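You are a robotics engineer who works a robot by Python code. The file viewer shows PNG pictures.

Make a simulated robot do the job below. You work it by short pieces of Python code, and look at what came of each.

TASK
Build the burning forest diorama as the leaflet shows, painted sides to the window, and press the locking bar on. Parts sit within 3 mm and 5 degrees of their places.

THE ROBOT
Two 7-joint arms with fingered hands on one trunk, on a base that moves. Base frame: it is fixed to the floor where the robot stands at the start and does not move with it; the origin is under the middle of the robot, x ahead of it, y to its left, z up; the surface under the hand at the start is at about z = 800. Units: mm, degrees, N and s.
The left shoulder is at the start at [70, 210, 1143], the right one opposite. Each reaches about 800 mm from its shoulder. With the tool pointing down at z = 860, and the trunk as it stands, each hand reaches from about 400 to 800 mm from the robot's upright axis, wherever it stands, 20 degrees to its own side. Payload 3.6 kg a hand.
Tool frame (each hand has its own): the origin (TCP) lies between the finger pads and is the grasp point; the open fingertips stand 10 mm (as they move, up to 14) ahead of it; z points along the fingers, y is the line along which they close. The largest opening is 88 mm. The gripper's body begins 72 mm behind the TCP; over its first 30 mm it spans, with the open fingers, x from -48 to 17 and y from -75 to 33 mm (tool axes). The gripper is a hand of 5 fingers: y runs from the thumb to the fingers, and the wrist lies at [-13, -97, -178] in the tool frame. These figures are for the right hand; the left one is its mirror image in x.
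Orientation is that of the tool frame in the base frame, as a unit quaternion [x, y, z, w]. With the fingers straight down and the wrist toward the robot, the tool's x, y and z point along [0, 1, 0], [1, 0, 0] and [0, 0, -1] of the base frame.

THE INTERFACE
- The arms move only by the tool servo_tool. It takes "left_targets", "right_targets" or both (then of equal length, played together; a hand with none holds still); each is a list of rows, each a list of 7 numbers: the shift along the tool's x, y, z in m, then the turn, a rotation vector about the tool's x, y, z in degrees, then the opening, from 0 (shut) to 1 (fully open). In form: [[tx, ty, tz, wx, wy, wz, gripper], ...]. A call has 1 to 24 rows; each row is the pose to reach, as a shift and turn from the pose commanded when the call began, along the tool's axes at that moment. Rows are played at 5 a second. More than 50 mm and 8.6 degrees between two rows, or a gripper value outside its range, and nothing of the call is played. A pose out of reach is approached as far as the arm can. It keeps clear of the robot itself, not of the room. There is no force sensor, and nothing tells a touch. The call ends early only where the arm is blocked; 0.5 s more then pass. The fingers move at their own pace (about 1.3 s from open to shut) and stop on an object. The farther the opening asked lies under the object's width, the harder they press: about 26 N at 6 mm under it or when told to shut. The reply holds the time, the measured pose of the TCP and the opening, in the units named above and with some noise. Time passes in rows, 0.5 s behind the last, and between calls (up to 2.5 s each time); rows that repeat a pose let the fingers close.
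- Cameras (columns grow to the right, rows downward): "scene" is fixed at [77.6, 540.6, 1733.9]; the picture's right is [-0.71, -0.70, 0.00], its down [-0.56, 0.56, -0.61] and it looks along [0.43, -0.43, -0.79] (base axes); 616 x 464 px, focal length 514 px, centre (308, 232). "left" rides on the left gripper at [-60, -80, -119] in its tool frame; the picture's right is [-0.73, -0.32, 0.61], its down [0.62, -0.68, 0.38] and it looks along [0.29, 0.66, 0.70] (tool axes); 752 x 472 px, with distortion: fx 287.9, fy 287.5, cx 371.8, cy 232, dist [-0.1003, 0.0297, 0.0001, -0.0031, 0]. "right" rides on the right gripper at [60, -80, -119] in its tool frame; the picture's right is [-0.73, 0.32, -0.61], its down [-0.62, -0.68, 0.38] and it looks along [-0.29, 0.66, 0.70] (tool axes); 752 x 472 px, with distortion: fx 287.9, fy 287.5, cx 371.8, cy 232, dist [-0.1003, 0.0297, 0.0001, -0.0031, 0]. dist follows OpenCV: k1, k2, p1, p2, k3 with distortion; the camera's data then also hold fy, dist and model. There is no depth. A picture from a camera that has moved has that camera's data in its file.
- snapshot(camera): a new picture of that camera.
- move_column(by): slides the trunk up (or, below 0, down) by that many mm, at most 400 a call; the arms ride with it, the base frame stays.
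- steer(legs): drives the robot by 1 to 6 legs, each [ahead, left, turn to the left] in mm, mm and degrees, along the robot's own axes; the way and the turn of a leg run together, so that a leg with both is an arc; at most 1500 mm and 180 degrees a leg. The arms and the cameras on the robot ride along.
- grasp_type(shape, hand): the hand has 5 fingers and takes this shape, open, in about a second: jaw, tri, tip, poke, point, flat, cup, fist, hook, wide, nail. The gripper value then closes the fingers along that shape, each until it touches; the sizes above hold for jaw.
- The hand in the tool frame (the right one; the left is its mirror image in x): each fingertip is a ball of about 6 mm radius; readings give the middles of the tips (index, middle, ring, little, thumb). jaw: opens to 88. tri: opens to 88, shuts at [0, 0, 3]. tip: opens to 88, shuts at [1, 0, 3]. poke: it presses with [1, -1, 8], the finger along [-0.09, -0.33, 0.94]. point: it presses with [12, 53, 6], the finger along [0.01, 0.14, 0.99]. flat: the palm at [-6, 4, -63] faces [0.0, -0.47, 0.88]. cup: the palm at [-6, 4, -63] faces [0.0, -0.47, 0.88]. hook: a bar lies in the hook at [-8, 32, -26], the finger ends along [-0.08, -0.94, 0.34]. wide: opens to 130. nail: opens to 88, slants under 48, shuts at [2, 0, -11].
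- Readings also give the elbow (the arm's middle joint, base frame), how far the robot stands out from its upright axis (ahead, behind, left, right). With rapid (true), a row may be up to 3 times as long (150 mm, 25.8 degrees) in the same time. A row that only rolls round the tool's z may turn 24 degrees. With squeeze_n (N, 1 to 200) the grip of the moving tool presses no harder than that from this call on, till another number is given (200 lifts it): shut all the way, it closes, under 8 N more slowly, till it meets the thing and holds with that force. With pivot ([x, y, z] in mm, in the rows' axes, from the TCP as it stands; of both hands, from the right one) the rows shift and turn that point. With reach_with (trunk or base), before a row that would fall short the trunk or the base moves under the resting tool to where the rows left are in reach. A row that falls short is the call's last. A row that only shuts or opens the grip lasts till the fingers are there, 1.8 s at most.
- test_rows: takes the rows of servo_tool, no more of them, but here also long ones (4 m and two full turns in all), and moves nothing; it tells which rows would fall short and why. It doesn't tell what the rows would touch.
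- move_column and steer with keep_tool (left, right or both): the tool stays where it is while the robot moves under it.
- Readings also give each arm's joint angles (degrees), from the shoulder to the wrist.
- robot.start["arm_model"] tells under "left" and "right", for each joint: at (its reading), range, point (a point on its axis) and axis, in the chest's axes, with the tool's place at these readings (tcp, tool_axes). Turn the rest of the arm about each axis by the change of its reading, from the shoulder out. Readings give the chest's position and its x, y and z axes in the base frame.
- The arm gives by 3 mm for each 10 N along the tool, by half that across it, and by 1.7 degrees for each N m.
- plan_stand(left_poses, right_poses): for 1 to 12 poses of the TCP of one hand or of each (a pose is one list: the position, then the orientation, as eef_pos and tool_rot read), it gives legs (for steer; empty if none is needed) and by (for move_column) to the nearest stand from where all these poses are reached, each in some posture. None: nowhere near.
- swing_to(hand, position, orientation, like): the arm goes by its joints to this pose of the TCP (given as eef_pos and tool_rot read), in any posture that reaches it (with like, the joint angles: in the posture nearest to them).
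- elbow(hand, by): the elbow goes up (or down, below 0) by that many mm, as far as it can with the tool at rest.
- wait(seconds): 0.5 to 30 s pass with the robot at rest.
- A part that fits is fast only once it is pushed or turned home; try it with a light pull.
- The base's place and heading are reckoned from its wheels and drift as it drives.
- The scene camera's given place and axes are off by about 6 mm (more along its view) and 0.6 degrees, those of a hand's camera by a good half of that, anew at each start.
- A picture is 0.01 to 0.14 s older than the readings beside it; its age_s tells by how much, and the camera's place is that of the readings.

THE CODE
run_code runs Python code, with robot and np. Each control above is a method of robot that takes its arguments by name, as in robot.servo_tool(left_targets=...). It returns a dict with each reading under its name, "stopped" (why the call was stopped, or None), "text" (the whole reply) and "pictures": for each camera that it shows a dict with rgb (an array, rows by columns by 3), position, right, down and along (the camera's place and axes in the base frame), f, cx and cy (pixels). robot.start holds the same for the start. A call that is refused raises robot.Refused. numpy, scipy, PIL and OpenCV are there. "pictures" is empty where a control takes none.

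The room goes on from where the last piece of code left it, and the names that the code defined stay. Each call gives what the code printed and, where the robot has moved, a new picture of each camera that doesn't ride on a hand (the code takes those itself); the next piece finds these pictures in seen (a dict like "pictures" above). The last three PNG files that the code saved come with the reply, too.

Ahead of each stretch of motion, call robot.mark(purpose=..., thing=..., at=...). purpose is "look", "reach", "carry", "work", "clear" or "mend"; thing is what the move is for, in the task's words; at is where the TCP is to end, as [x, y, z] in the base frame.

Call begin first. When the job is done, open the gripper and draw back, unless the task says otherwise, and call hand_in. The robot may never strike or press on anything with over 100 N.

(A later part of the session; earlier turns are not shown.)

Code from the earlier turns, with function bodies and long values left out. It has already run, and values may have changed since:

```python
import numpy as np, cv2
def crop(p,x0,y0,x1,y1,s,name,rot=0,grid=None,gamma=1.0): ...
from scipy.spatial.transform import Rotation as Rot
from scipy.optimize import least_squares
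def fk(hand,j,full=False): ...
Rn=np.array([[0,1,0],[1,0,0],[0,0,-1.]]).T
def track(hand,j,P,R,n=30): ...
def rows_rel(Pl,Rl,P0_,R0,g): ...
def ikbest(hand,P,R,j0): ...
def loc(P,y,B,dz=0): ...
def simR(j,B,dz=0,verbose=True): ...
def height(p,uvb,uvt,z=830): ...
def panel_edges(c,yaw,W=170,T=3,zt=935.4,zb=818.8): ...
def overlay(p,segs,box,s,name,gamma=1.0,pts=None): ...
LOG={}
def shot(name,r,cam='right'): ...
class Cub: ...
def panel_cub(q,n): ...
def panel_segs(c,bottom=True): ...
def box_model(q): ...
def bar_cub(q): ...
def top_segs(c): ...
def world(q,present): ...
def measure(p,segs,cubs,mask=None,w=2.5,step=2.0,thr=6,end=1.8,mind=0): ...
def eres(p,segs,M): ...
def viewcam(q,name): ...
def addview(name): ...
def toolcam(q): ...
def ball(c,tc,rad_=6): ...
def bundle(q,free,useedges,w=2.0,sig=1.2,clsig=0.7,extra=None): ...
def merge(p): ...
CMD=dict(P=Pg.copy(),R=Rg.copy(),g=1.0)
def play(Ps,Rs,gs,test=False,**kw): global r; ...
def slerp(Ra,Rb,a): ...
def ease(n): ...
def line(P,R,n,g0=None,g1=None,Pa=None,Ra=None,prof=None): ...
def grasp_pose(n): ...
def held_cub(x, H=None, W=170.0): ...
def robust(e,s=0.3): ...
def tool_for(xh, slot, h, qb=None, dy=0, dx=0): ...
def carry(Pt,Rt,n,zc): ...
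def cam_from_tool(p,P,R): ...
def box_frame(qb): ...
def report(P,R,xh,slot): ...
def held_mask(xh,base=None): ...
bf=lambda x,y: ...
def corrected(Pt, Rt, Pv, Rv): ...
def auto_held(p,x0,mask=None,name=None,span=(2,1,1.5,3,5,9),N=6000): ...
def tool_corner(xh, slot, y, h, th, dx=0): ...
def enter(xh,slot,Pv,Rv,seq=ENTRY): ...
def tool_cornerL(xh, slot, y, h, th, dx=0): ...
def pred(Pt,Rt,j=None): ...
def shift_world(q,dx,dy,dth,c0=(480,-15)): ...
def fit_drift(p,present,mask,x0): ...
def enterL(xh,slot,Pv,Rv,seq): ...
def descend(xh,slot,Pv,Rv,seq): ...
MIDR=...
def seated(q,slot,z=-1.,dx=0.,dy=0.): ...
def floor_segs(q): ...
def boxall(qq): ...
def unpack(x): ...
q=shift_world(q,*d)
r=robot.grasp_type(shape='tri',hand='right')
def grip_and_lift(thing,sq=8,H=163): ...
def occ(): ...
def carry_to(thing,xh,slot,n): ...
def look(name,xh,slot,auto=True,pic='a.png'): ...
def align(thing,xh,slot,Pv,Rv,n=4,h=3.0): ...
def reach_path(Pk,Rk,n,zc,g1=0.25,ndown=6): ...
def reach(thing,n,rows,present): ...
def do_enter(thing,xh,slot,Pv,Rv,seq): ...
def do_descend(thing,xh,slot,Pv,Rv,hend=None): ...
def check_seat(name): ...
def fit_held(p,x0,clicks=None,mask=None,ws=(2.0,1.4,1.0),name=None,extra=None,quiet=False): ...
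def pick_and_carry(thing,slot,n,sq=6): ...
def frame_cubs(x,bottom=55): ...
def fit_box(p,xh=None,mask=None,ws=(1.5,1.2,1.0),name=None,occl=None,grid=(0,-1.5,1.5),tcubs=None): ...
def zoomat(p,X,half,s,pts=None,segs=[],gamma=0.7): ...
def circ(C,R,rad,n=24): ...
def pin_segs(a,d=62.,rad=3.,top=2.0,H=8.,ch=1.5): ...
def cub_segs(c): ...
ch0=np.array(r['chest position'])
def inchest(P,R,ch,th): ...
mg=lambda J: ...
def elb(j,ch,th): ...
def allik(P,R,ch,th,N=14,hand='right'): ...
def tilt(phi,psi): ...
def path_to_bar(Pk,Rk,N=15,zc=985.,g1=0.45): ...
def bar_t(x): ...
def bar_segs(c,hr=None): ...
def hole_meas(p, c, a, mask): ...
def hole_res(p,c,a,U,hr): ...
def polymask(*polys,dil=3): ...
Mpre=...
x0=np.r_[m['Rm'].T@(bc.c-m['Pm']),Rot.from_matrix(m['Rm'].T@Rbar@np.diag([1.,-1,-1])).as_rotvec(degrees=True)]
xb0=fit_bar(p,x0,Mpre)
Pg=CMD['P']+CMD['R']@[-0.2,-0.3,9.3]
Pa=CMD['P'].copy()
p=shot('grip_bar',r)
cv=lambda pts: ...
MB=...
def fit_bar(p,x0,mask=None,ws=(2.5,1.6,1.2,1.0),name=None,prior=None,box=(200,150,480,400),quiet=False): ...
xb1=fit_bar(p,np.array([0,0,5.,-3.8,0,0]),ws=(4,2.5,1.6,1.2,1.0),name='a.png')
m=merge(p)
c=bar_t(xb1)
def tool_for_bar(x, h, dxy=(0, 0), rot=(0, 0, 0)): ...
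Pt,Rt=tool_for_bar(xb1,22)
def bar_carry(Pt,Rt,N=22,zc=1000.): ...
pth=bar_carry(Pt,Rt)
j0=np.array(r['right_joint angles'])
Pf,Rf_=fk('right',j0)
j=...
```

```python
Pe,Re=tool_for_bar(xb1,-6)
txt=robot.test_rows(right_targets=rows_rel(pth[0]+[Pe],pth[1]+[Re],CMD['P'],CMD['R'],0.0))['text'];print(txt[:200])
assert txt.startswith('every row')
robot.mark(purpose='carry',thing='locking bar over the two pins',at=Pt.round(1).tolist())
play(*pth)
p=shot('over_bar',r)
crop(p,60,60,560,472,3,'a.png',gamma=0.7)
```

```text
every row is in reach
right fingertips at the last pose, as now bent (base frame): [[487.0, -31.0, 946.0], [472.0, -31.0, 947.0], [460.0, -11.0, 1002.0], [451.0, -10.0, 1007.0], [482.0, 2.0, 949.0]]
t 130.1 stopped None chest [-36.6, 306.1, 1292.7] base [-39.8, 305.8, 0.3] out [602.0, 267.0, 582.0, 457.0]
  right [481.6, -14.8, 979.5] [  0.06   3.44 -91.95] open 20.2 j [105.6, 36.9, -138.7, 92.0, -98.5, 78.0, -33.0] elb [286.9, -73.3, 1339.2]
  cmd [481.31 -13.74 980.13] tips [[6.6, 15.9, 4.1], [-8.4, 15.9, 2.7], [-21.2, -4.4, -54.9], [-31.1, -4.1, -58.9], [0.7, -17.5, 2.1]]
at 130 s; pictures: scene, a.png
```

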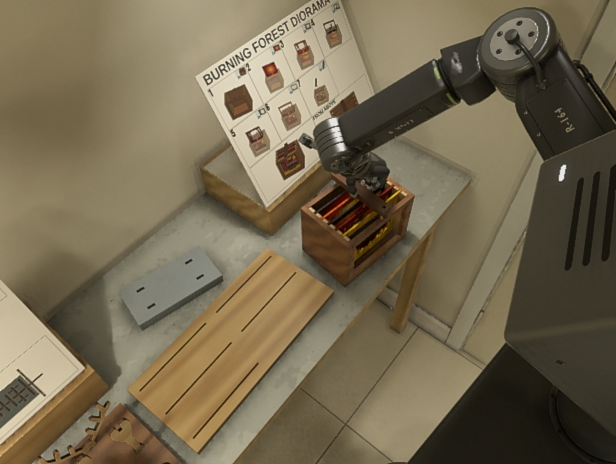

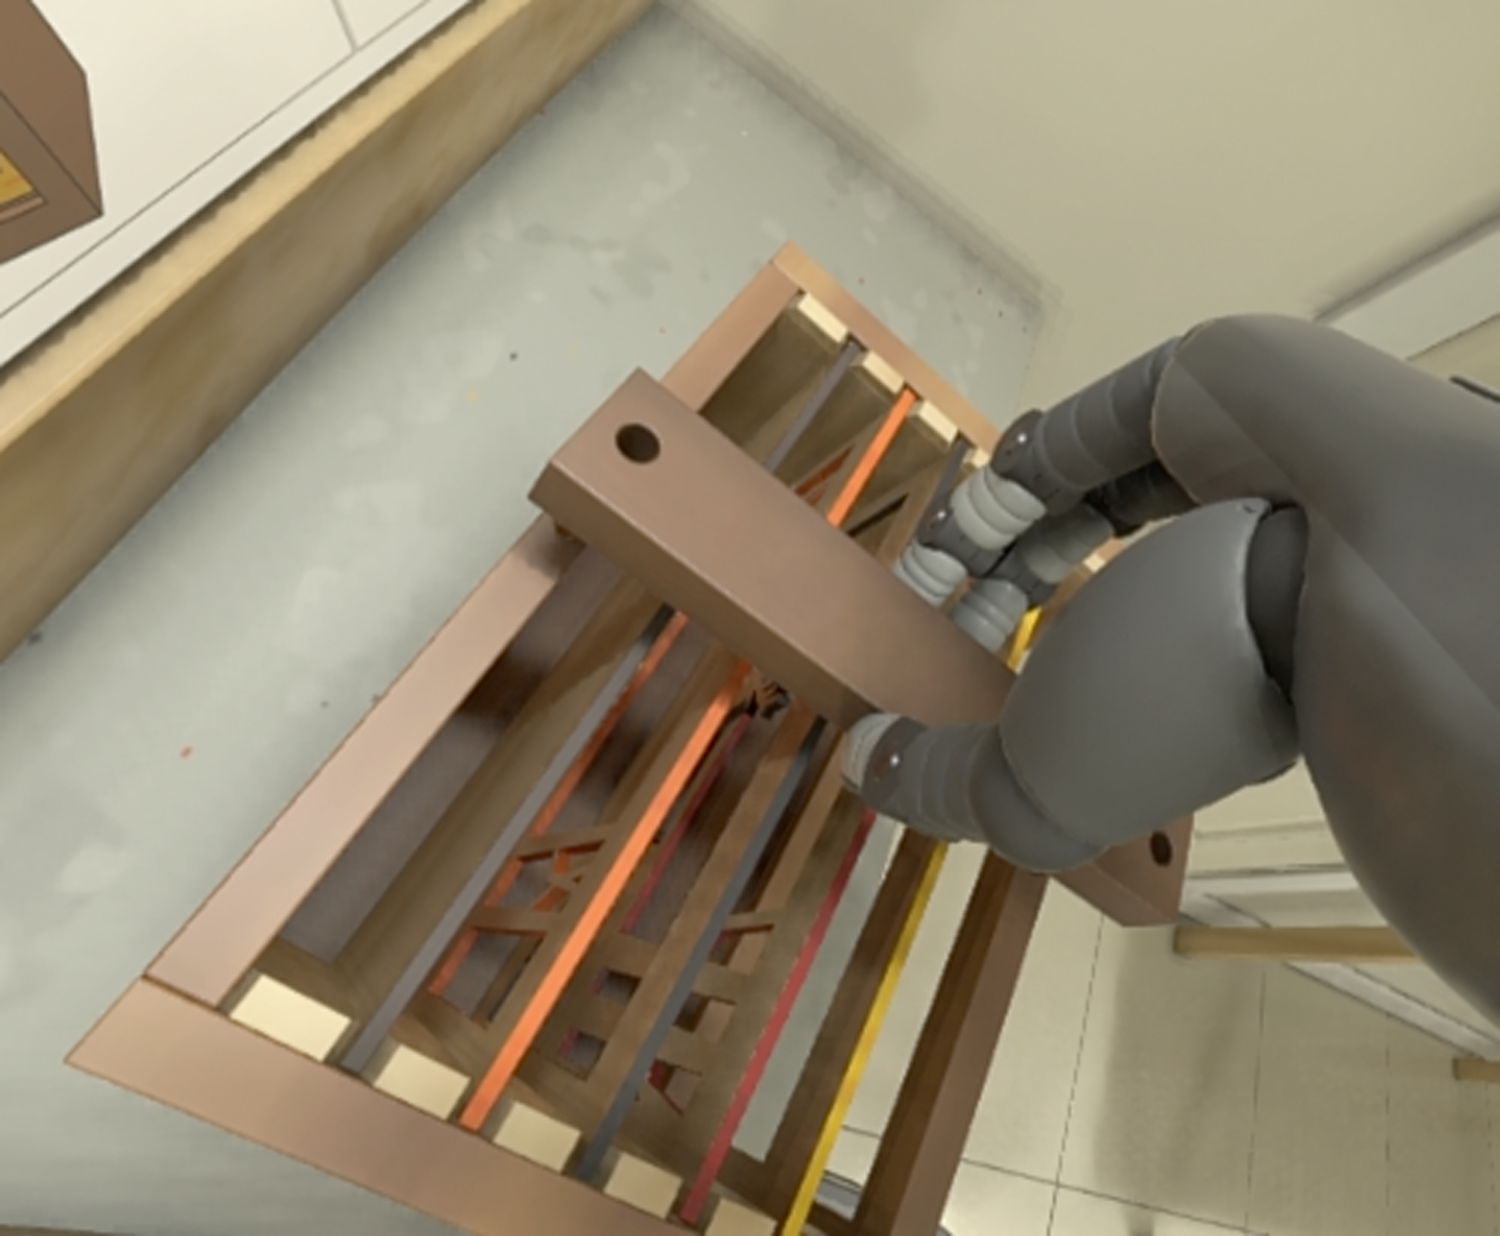

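```python
MH=((MB>0)|(MIDR>0)).astype(np.uint8)
def look_bar(name,x0,pic='a.png',grid=(0,-1,1),new=True):
    p=shot(name,r) if new else LOG[name]
    best=None
    for d in [(0,0),(1,0),(-1,0),(0,1),(0,-1)]:
        x=fit_bar(p,x0+np.r_[0,0,0,0,d[0],d[1]],ws=(2.5,1.6,1.2,1.0),quiet=True)
        if best is None or fit_bar.score>best[0]: best=(fit_bar.score,x)
    x=fit_bar(p,best[1],ws=(1.2,1.0),name='b.png' if pic else None);c=bar_t(x)
    Pv,Rv=fit_box(p,None,mask=MH,occl=occ(),grid=grid,tcubs=[Cub(c.c,c.R,np.array(c.h)+1.5)])
    O,Rb=box_frame(q);w=Cub(Pv+Rv@c.c,Rv@c.R,c.h)
    print('back hole',(Rb.T@(w.c+w.R@[62,0,-7]-O)-[62,0,0]).round(2),'front hole',(Rb.T@(w.c+w.R@[-62,0,-7]-O)+[62,0,0]).round(2),'turn',Rot.from_matrix(Rb.T@w.R).as_euler('xyz',degrees=True).round(2))
    if pic: overlay(cam_from_tool(p,Pv,Rv),list(box_model(q)[0])+pin_segs(1)+pin_segs(-1),(60,110,500,472),3.2,pic,gamma=0.7)
    return x,Pv,Rv
xb2,Pv,Rv=look_bar('over_bar',xb1,new=False)
```

```text
bar [-0.58 -1.16  5.55 -0.68 -0.91  0.52  3.47] sd [0.04 0.12 0.17 0.21 0.18 0.12 0.06] n [ 62  27 105  22   0   1  77   0   0  10   1   8] 24 19 med 0.13 score 206
   mean res [0.1, -0.08, 0.03, 0.03, 0.06, 0.14, 0.21]
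tool offset seen from box [-1.17 -0.14 -0.58  0.03  0.05 -0.04] n 400 score 353 med 0.16
back hole [-0.76 -1.56 19.68] front hole [-0.74 -0.58 21.75] turn [ 2.8   0.96 -0.45]
at 130 s; pictures: b.png, a.png
```

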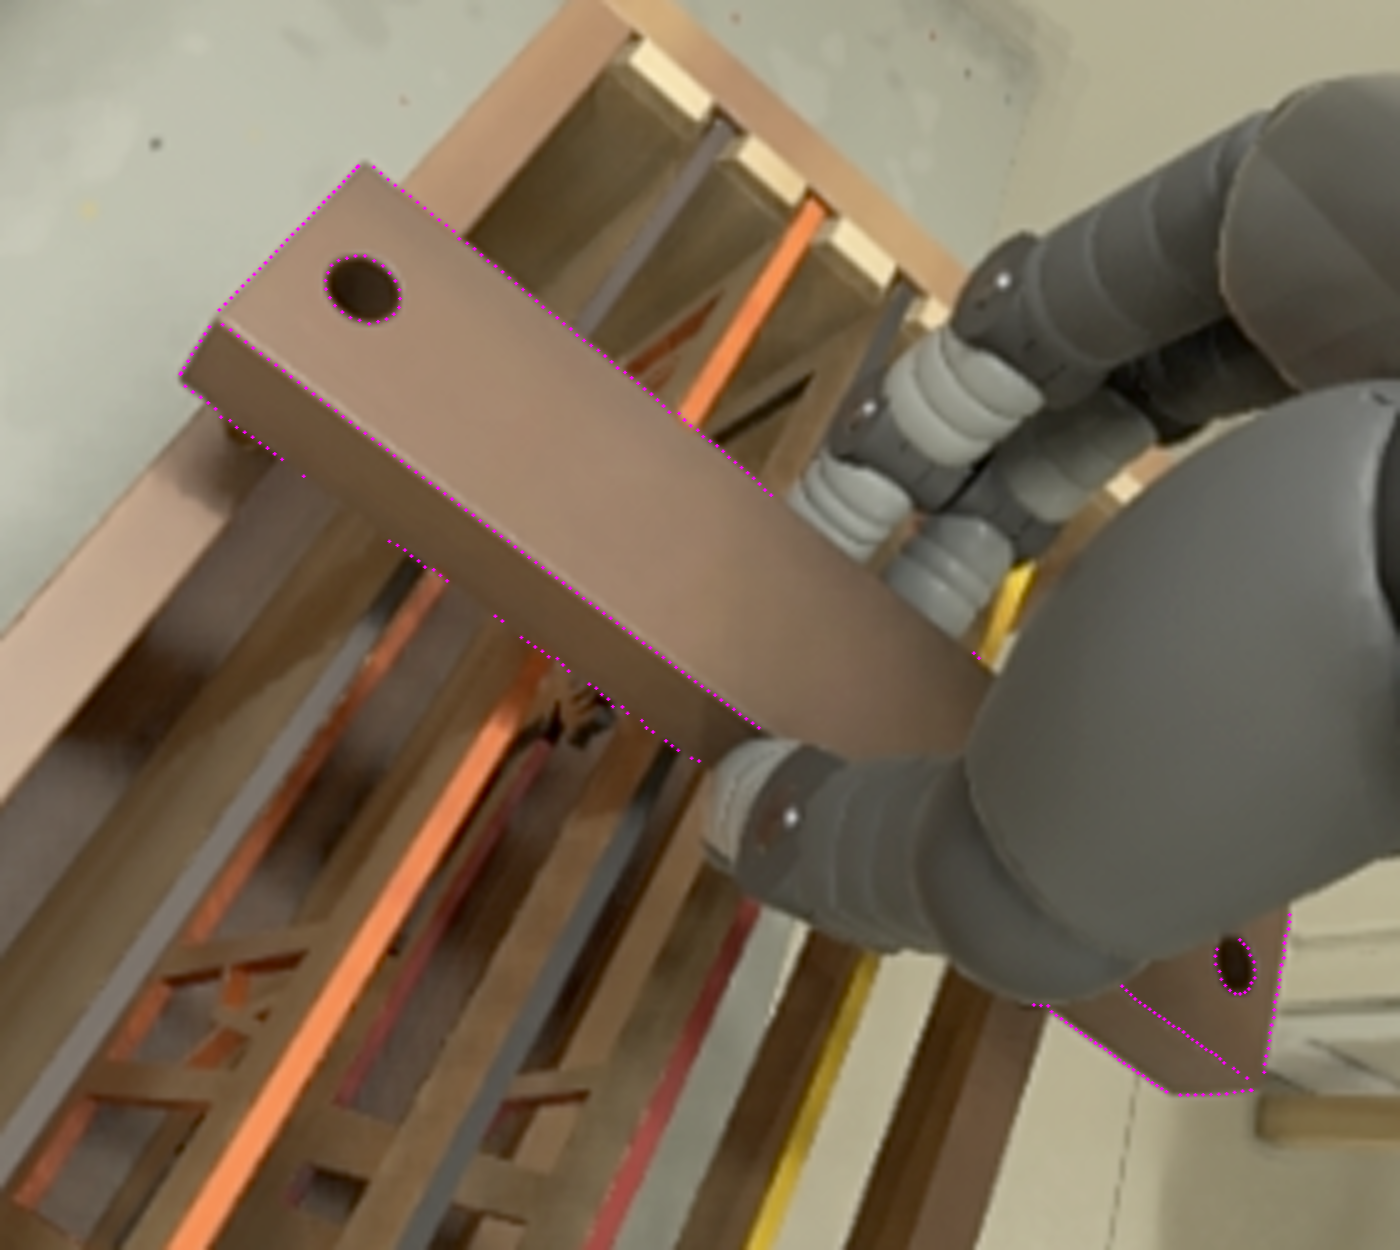

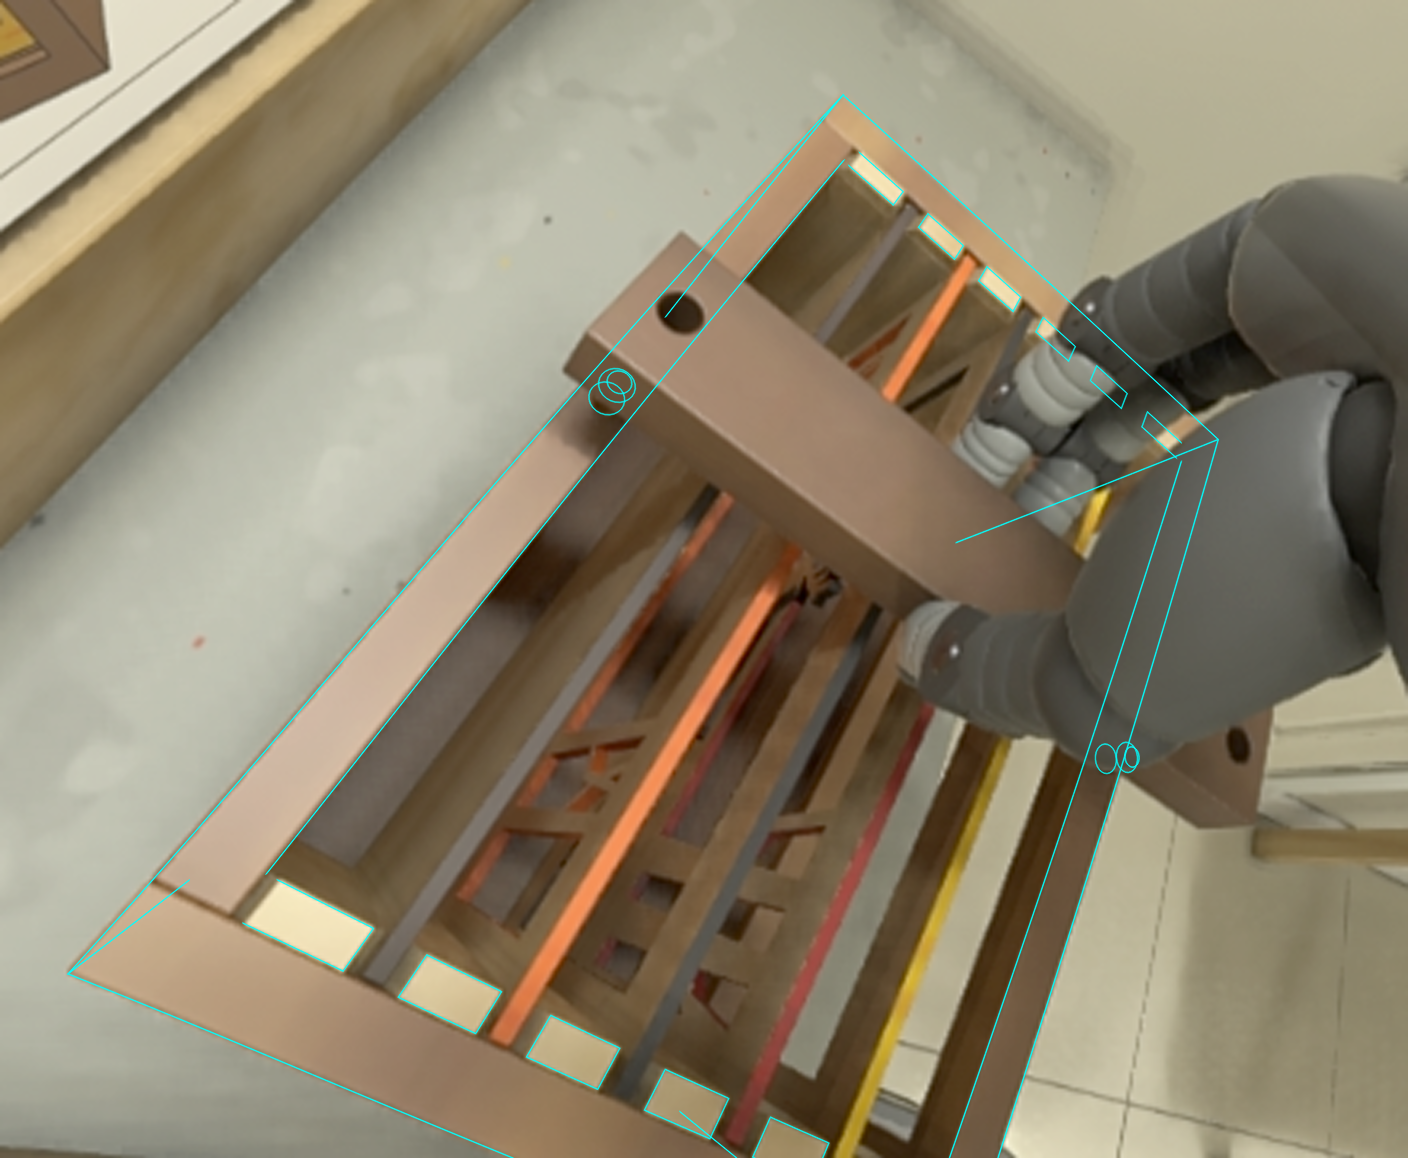

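```python
Pt,Rt=corrected(*tool_for_bar(xb2,10.5),Pv,Rv)
pth=line(Pt,Rt,4,0,0)
print(robot.test_rows(right_targets=rows_rel(pth[0]+[Pt-[0,0,18]],pth[1]+[Rt],CMD['P'],CMD['R'],0.0))['text'][:60])
robot.mark(purpose='carry',thing='locking bar onto the two pins',at=Pt.round(1).tolist())
play(*pth)
xb3,Pv,Rv=look_bar('al_bar',xb2)
```

```text
every row is in reach
right fingertips at the last pose, as 
t 131.2 stopped None chest [-36.6, 306.2, 1292.7] base [-39.8, 305.8, 0.3] out [599.0, 267.0, 582.0, 448.0]
  right [481.1, -12.7, 969.4] [  1.02   0.7  -91.48] open 20.6 j [104.1, 34.9, -139.6, 91.9, -100.7, 78.4, -29.9] elb [291.0, -62.2, 1335.6]
  cmd [481.92 -12.07 970.  ] tips [[7.3, 14.8, 3.2], [-8.4, 15.9, 2.7], [-21.2, -4.4, -54.9], [-31.1, -4.1, -58.9], [-1.1, -17.6, 1.8]]
bar [-1.   -1.32  5.62 -1.62  0.18 -0.69  3.44] sd [0.04 0.11 0.17 0.2  0.16 0.1  0.07] n [ 61  28 103  22   0   1  74   0   0  10   1   8] 24 18 med 0.1 score 205
   mean res [0.06, -0.11, -0.0, 0.01, 0.04, -0.01, 0.29]
tool offset seen from box [-1.11 -0.7  -0.18 -0.04  0.06 -0.11] n 379 score 326 med 0.21
back hole [-0.77  1.25 11.9 ] front hole [-0.72 -1.18  9.39] turn [-0.95 -1.16  1.12]
at 131 s; pictures: scene, b.png, a.png
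```

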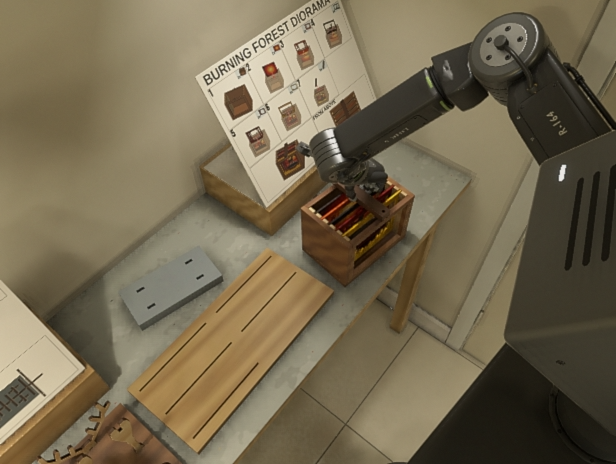

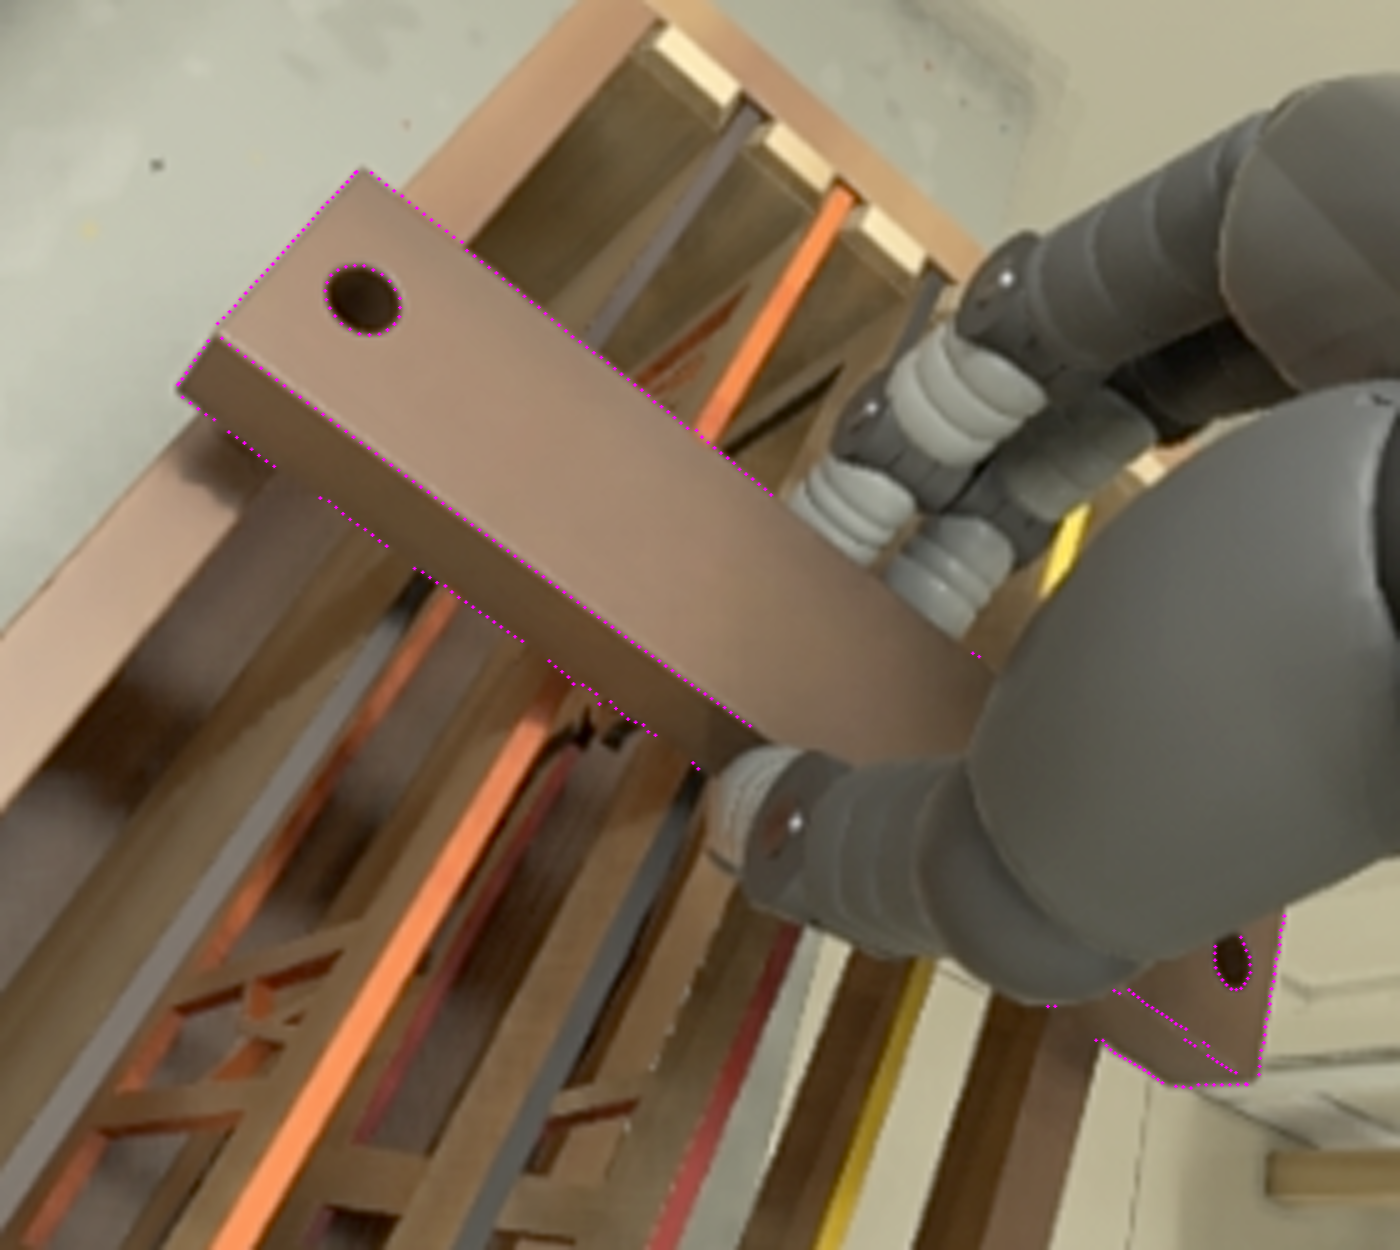

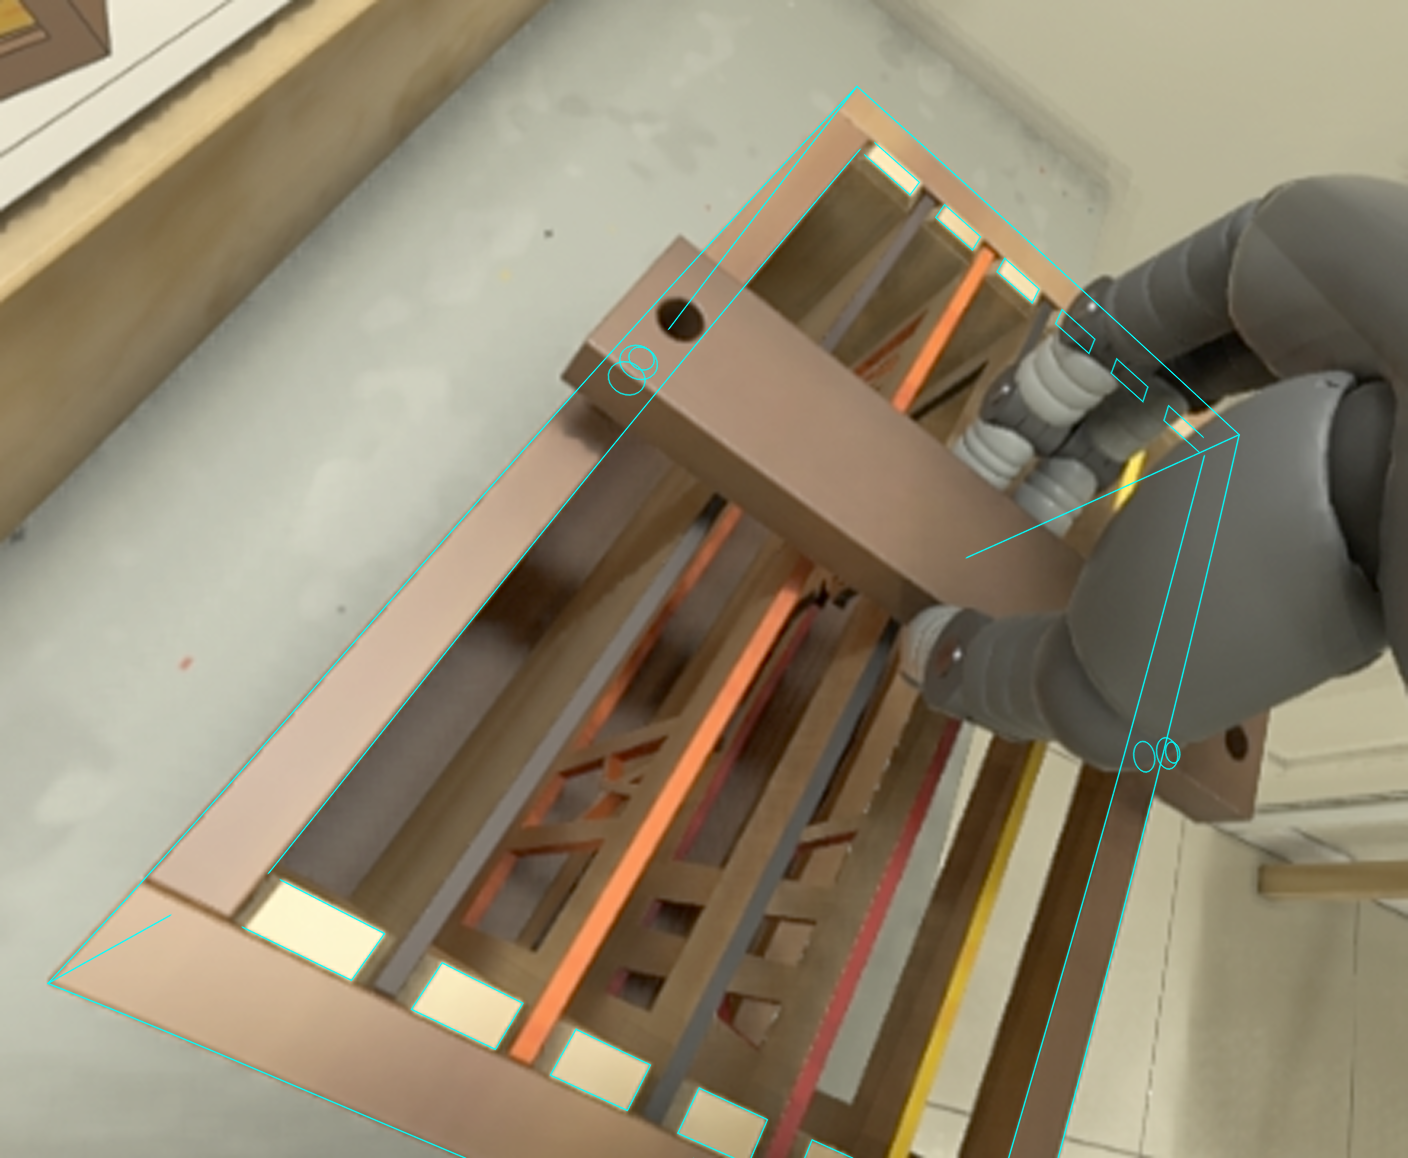

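```python
xa=xb3.copy();xa[3:]=0.7*xb3[3:]+0.3*(xb2[3:]+np.array([-1.2,-0.18,0.05]))/2
rowsP=[];rowsR=[]
for h in (10.0,8.7,7.0,5.3):
    a,b=corrected(*tool_for_bar(xa,h,dxy=(0.15,0)),Pv,Rv);rowsP.append(a);rowsR.append(b)
robot.mark(purpose='carry',thing='locking bar onto the two pins',at=rowsP[-1].round(1).tolist())
play(rowsP,rowsR,[0.0]*4)
xb4,Pv,Rv=look_bar('on_bar',xb3)
```

```text
t 132.3 stopped None chest [-36.6, 306.1, 1292.7] base [-39.8, 305.8, 0.3] out [603.0, 267.0, 582.0, 447.0]
  right [483.6, -13.8, 964.0] [  0.2    1.38 -92.06] open 20.6 j [103.2, 34.8, -139.1, 90.2, -99.6, 78.1, -31.1] elb [294.6, -65.2, 1329.9]
  cmd [483.02 -12.35 964.62] tips [[7.3, 14.8, 3.2], [-8.4, 15.9, 2.7], [-21.2, -4.4, -54.9], [-31.1, -4.1, -58.9], [0.7, -16.5, 1.9]]
bar [-1.03 -1.35  5.6  -1.54 -1.5  -0.1   3.42] sd [0.05 0.11 0.16 0.2  0.17 0.1  0.06] n [ 63  28 102  23   0   1  87   0   0  10   1   7] 24 19 med 0.11 score 212
   mean res [0.06, -0.09, 0.03, -0.03, 0.02, -0.02, 0.29]
tool offset seen from box [-1.45 -0.78 -0.41 -0.02  0.05 -0.16] n 377 score 329 med 0.19
back hole [-0.25 -1.06  4.5 ] front hole [-0.21 -0.72  7.45] turn [-0.11  1.36 -0.16]
at 132 s; pictures: scene, b.png, a.png
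```

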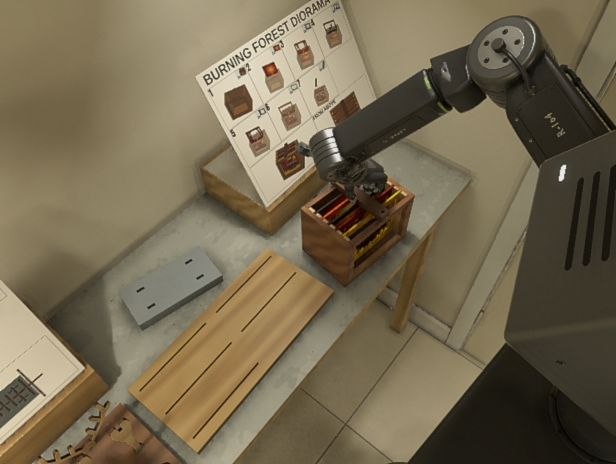

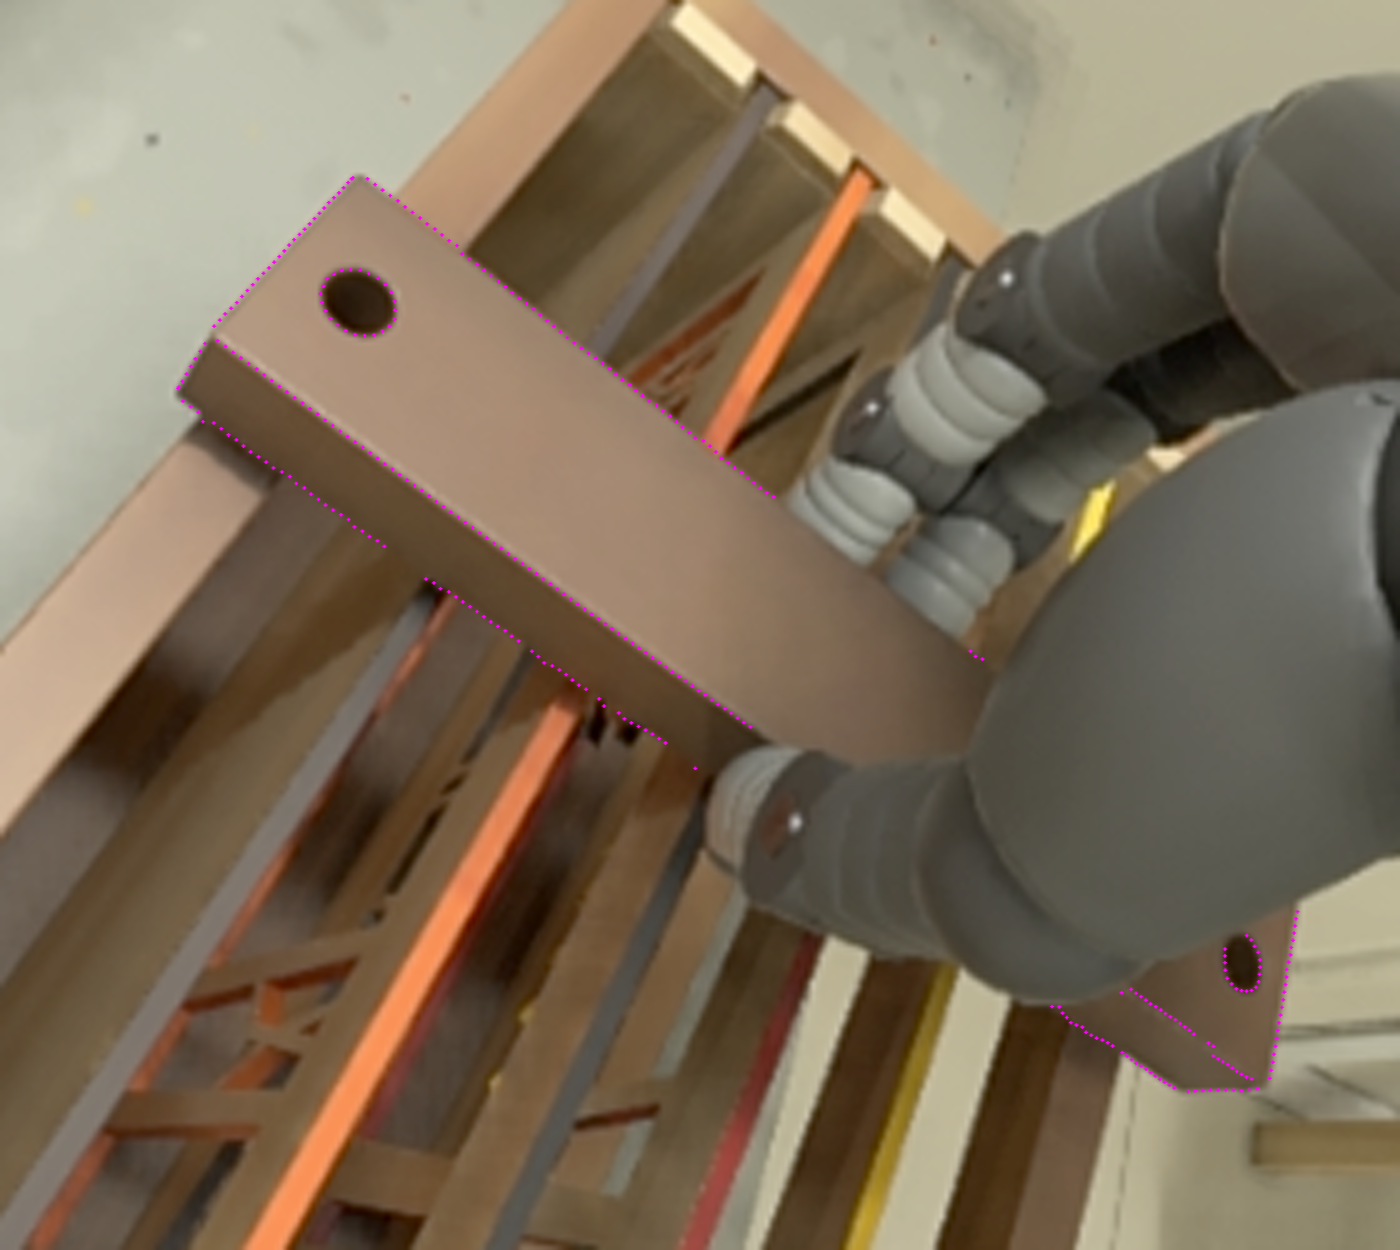

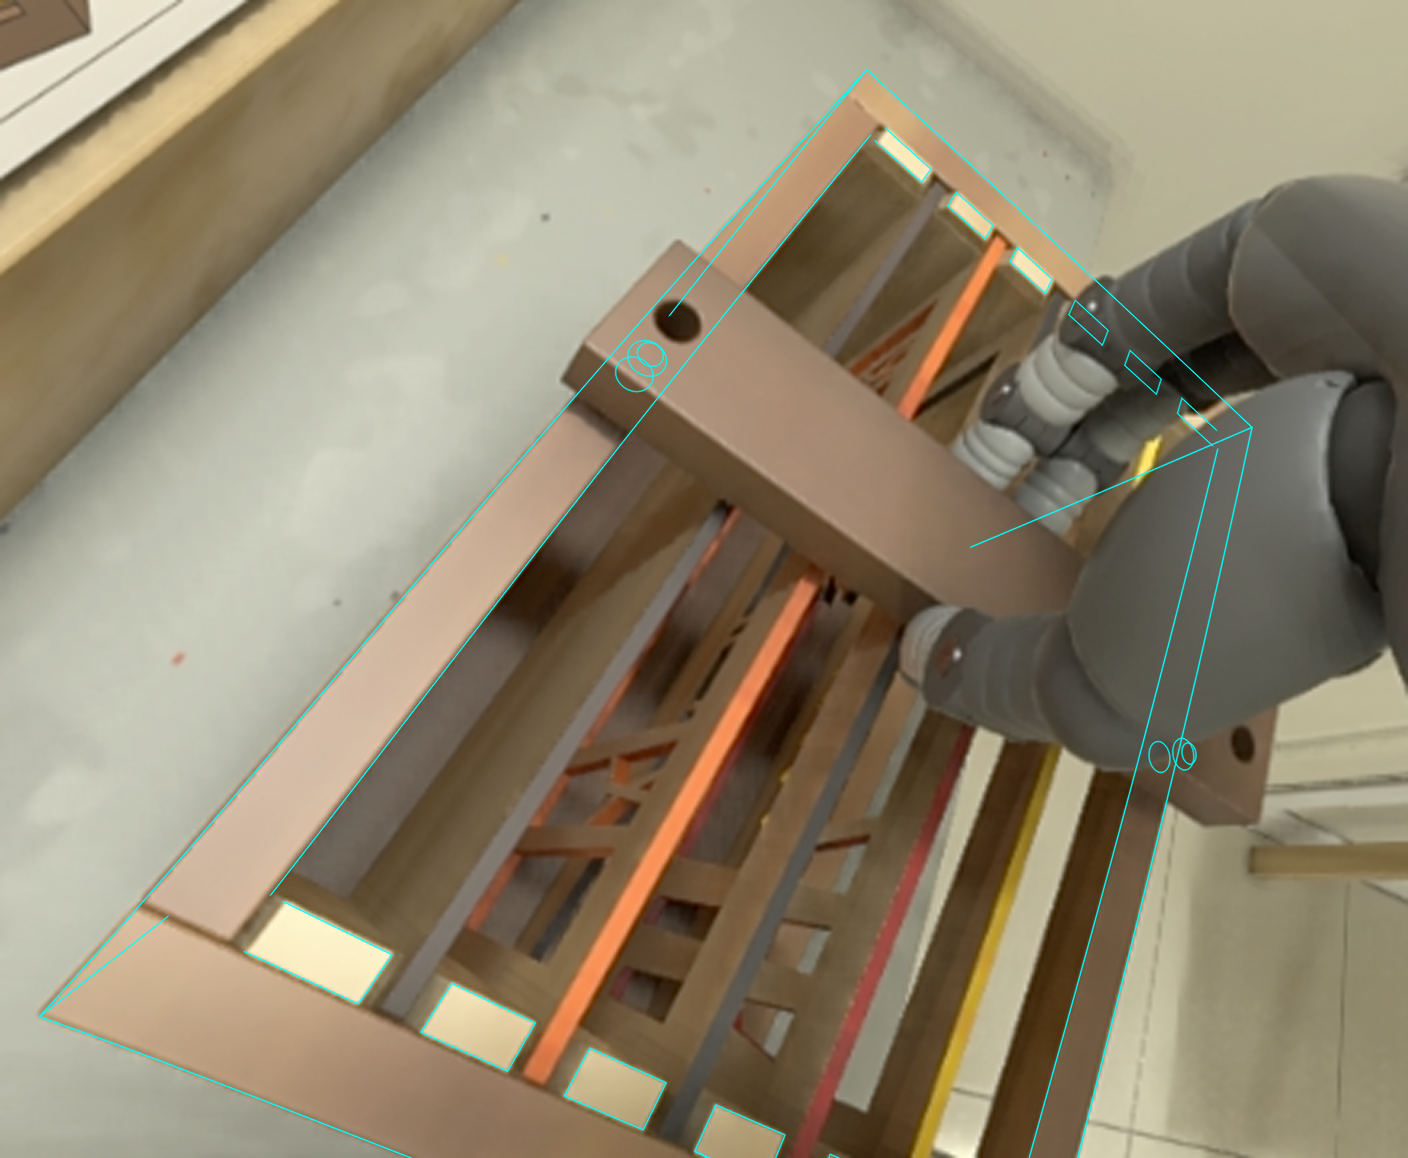

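```python
rowsP=[];rowsR=[]
for h,ty in [(5.9,1.3),(5.0,0.6),(3.8,0.0),(3.0,0.0)]:
    a,b=corrected(*tool_for_bar(xb4,h,dxy=(0.0,0.0),rot=(0,ty,0)),Pv,Rv);rowsP.append(a);rowsR.append(b)
robot.mark(purpose='work',thing='locking bar down the two pins',at=rowsP[-1].round(1).tolist())
play(rowsP,rowsR,[0.0]*4)
xb5,Pv,Rv=look_bar('on2_bar',xb4)
```

```text
t 133.4 stopped None chest [-36.8, 305.9, 1292.7] base [-39.8, 305.7, 0.3] out [600.0, 267.0, 582.0, 448.0]
  right [482.4, -11.6, 960.2] [  1.58   1.52 -92.04] open 20.6 j [102.9, 34.8, -139.3, 91.0, -101.0, 77.3, -29.1] elb [295.7, -62.3, 1325.5]
  cmd [482.99 -11.48 961.67] tips [[7.4, 16.8, 2.3], [-8.4, 15.9, 2.7], [-21.2, -4.4, -54.9], [-31.1, -4.1, -58.9], [0.7, -16.5, 1.9]]
bar [-1.02 -1.08  5.71 -1.9   0.15  0.17  3.4 ] sd [0.05 0.11 0.16 0.19 0.15 0.1  0.07] n [ 60  28 104  23   0   1  84   0   0  10   1   8] 24 18 med 0.11 score 216
   mean res [0.09, -0.12, -0.17, -0.03, 0.05, -0.25, 0.25]
tool offset seen from box [-0.87 -1.12 -0.01  0.    0.03 -0.15] n 383 score 327 med 0.2
back hole [ 0.29 -0.36  4.3 ] front hole [0.35 0.64 0.6 ] turn [-0.34 -1.71 -0.46]
at 133 s; pictures: scene, b.png, a.png
```

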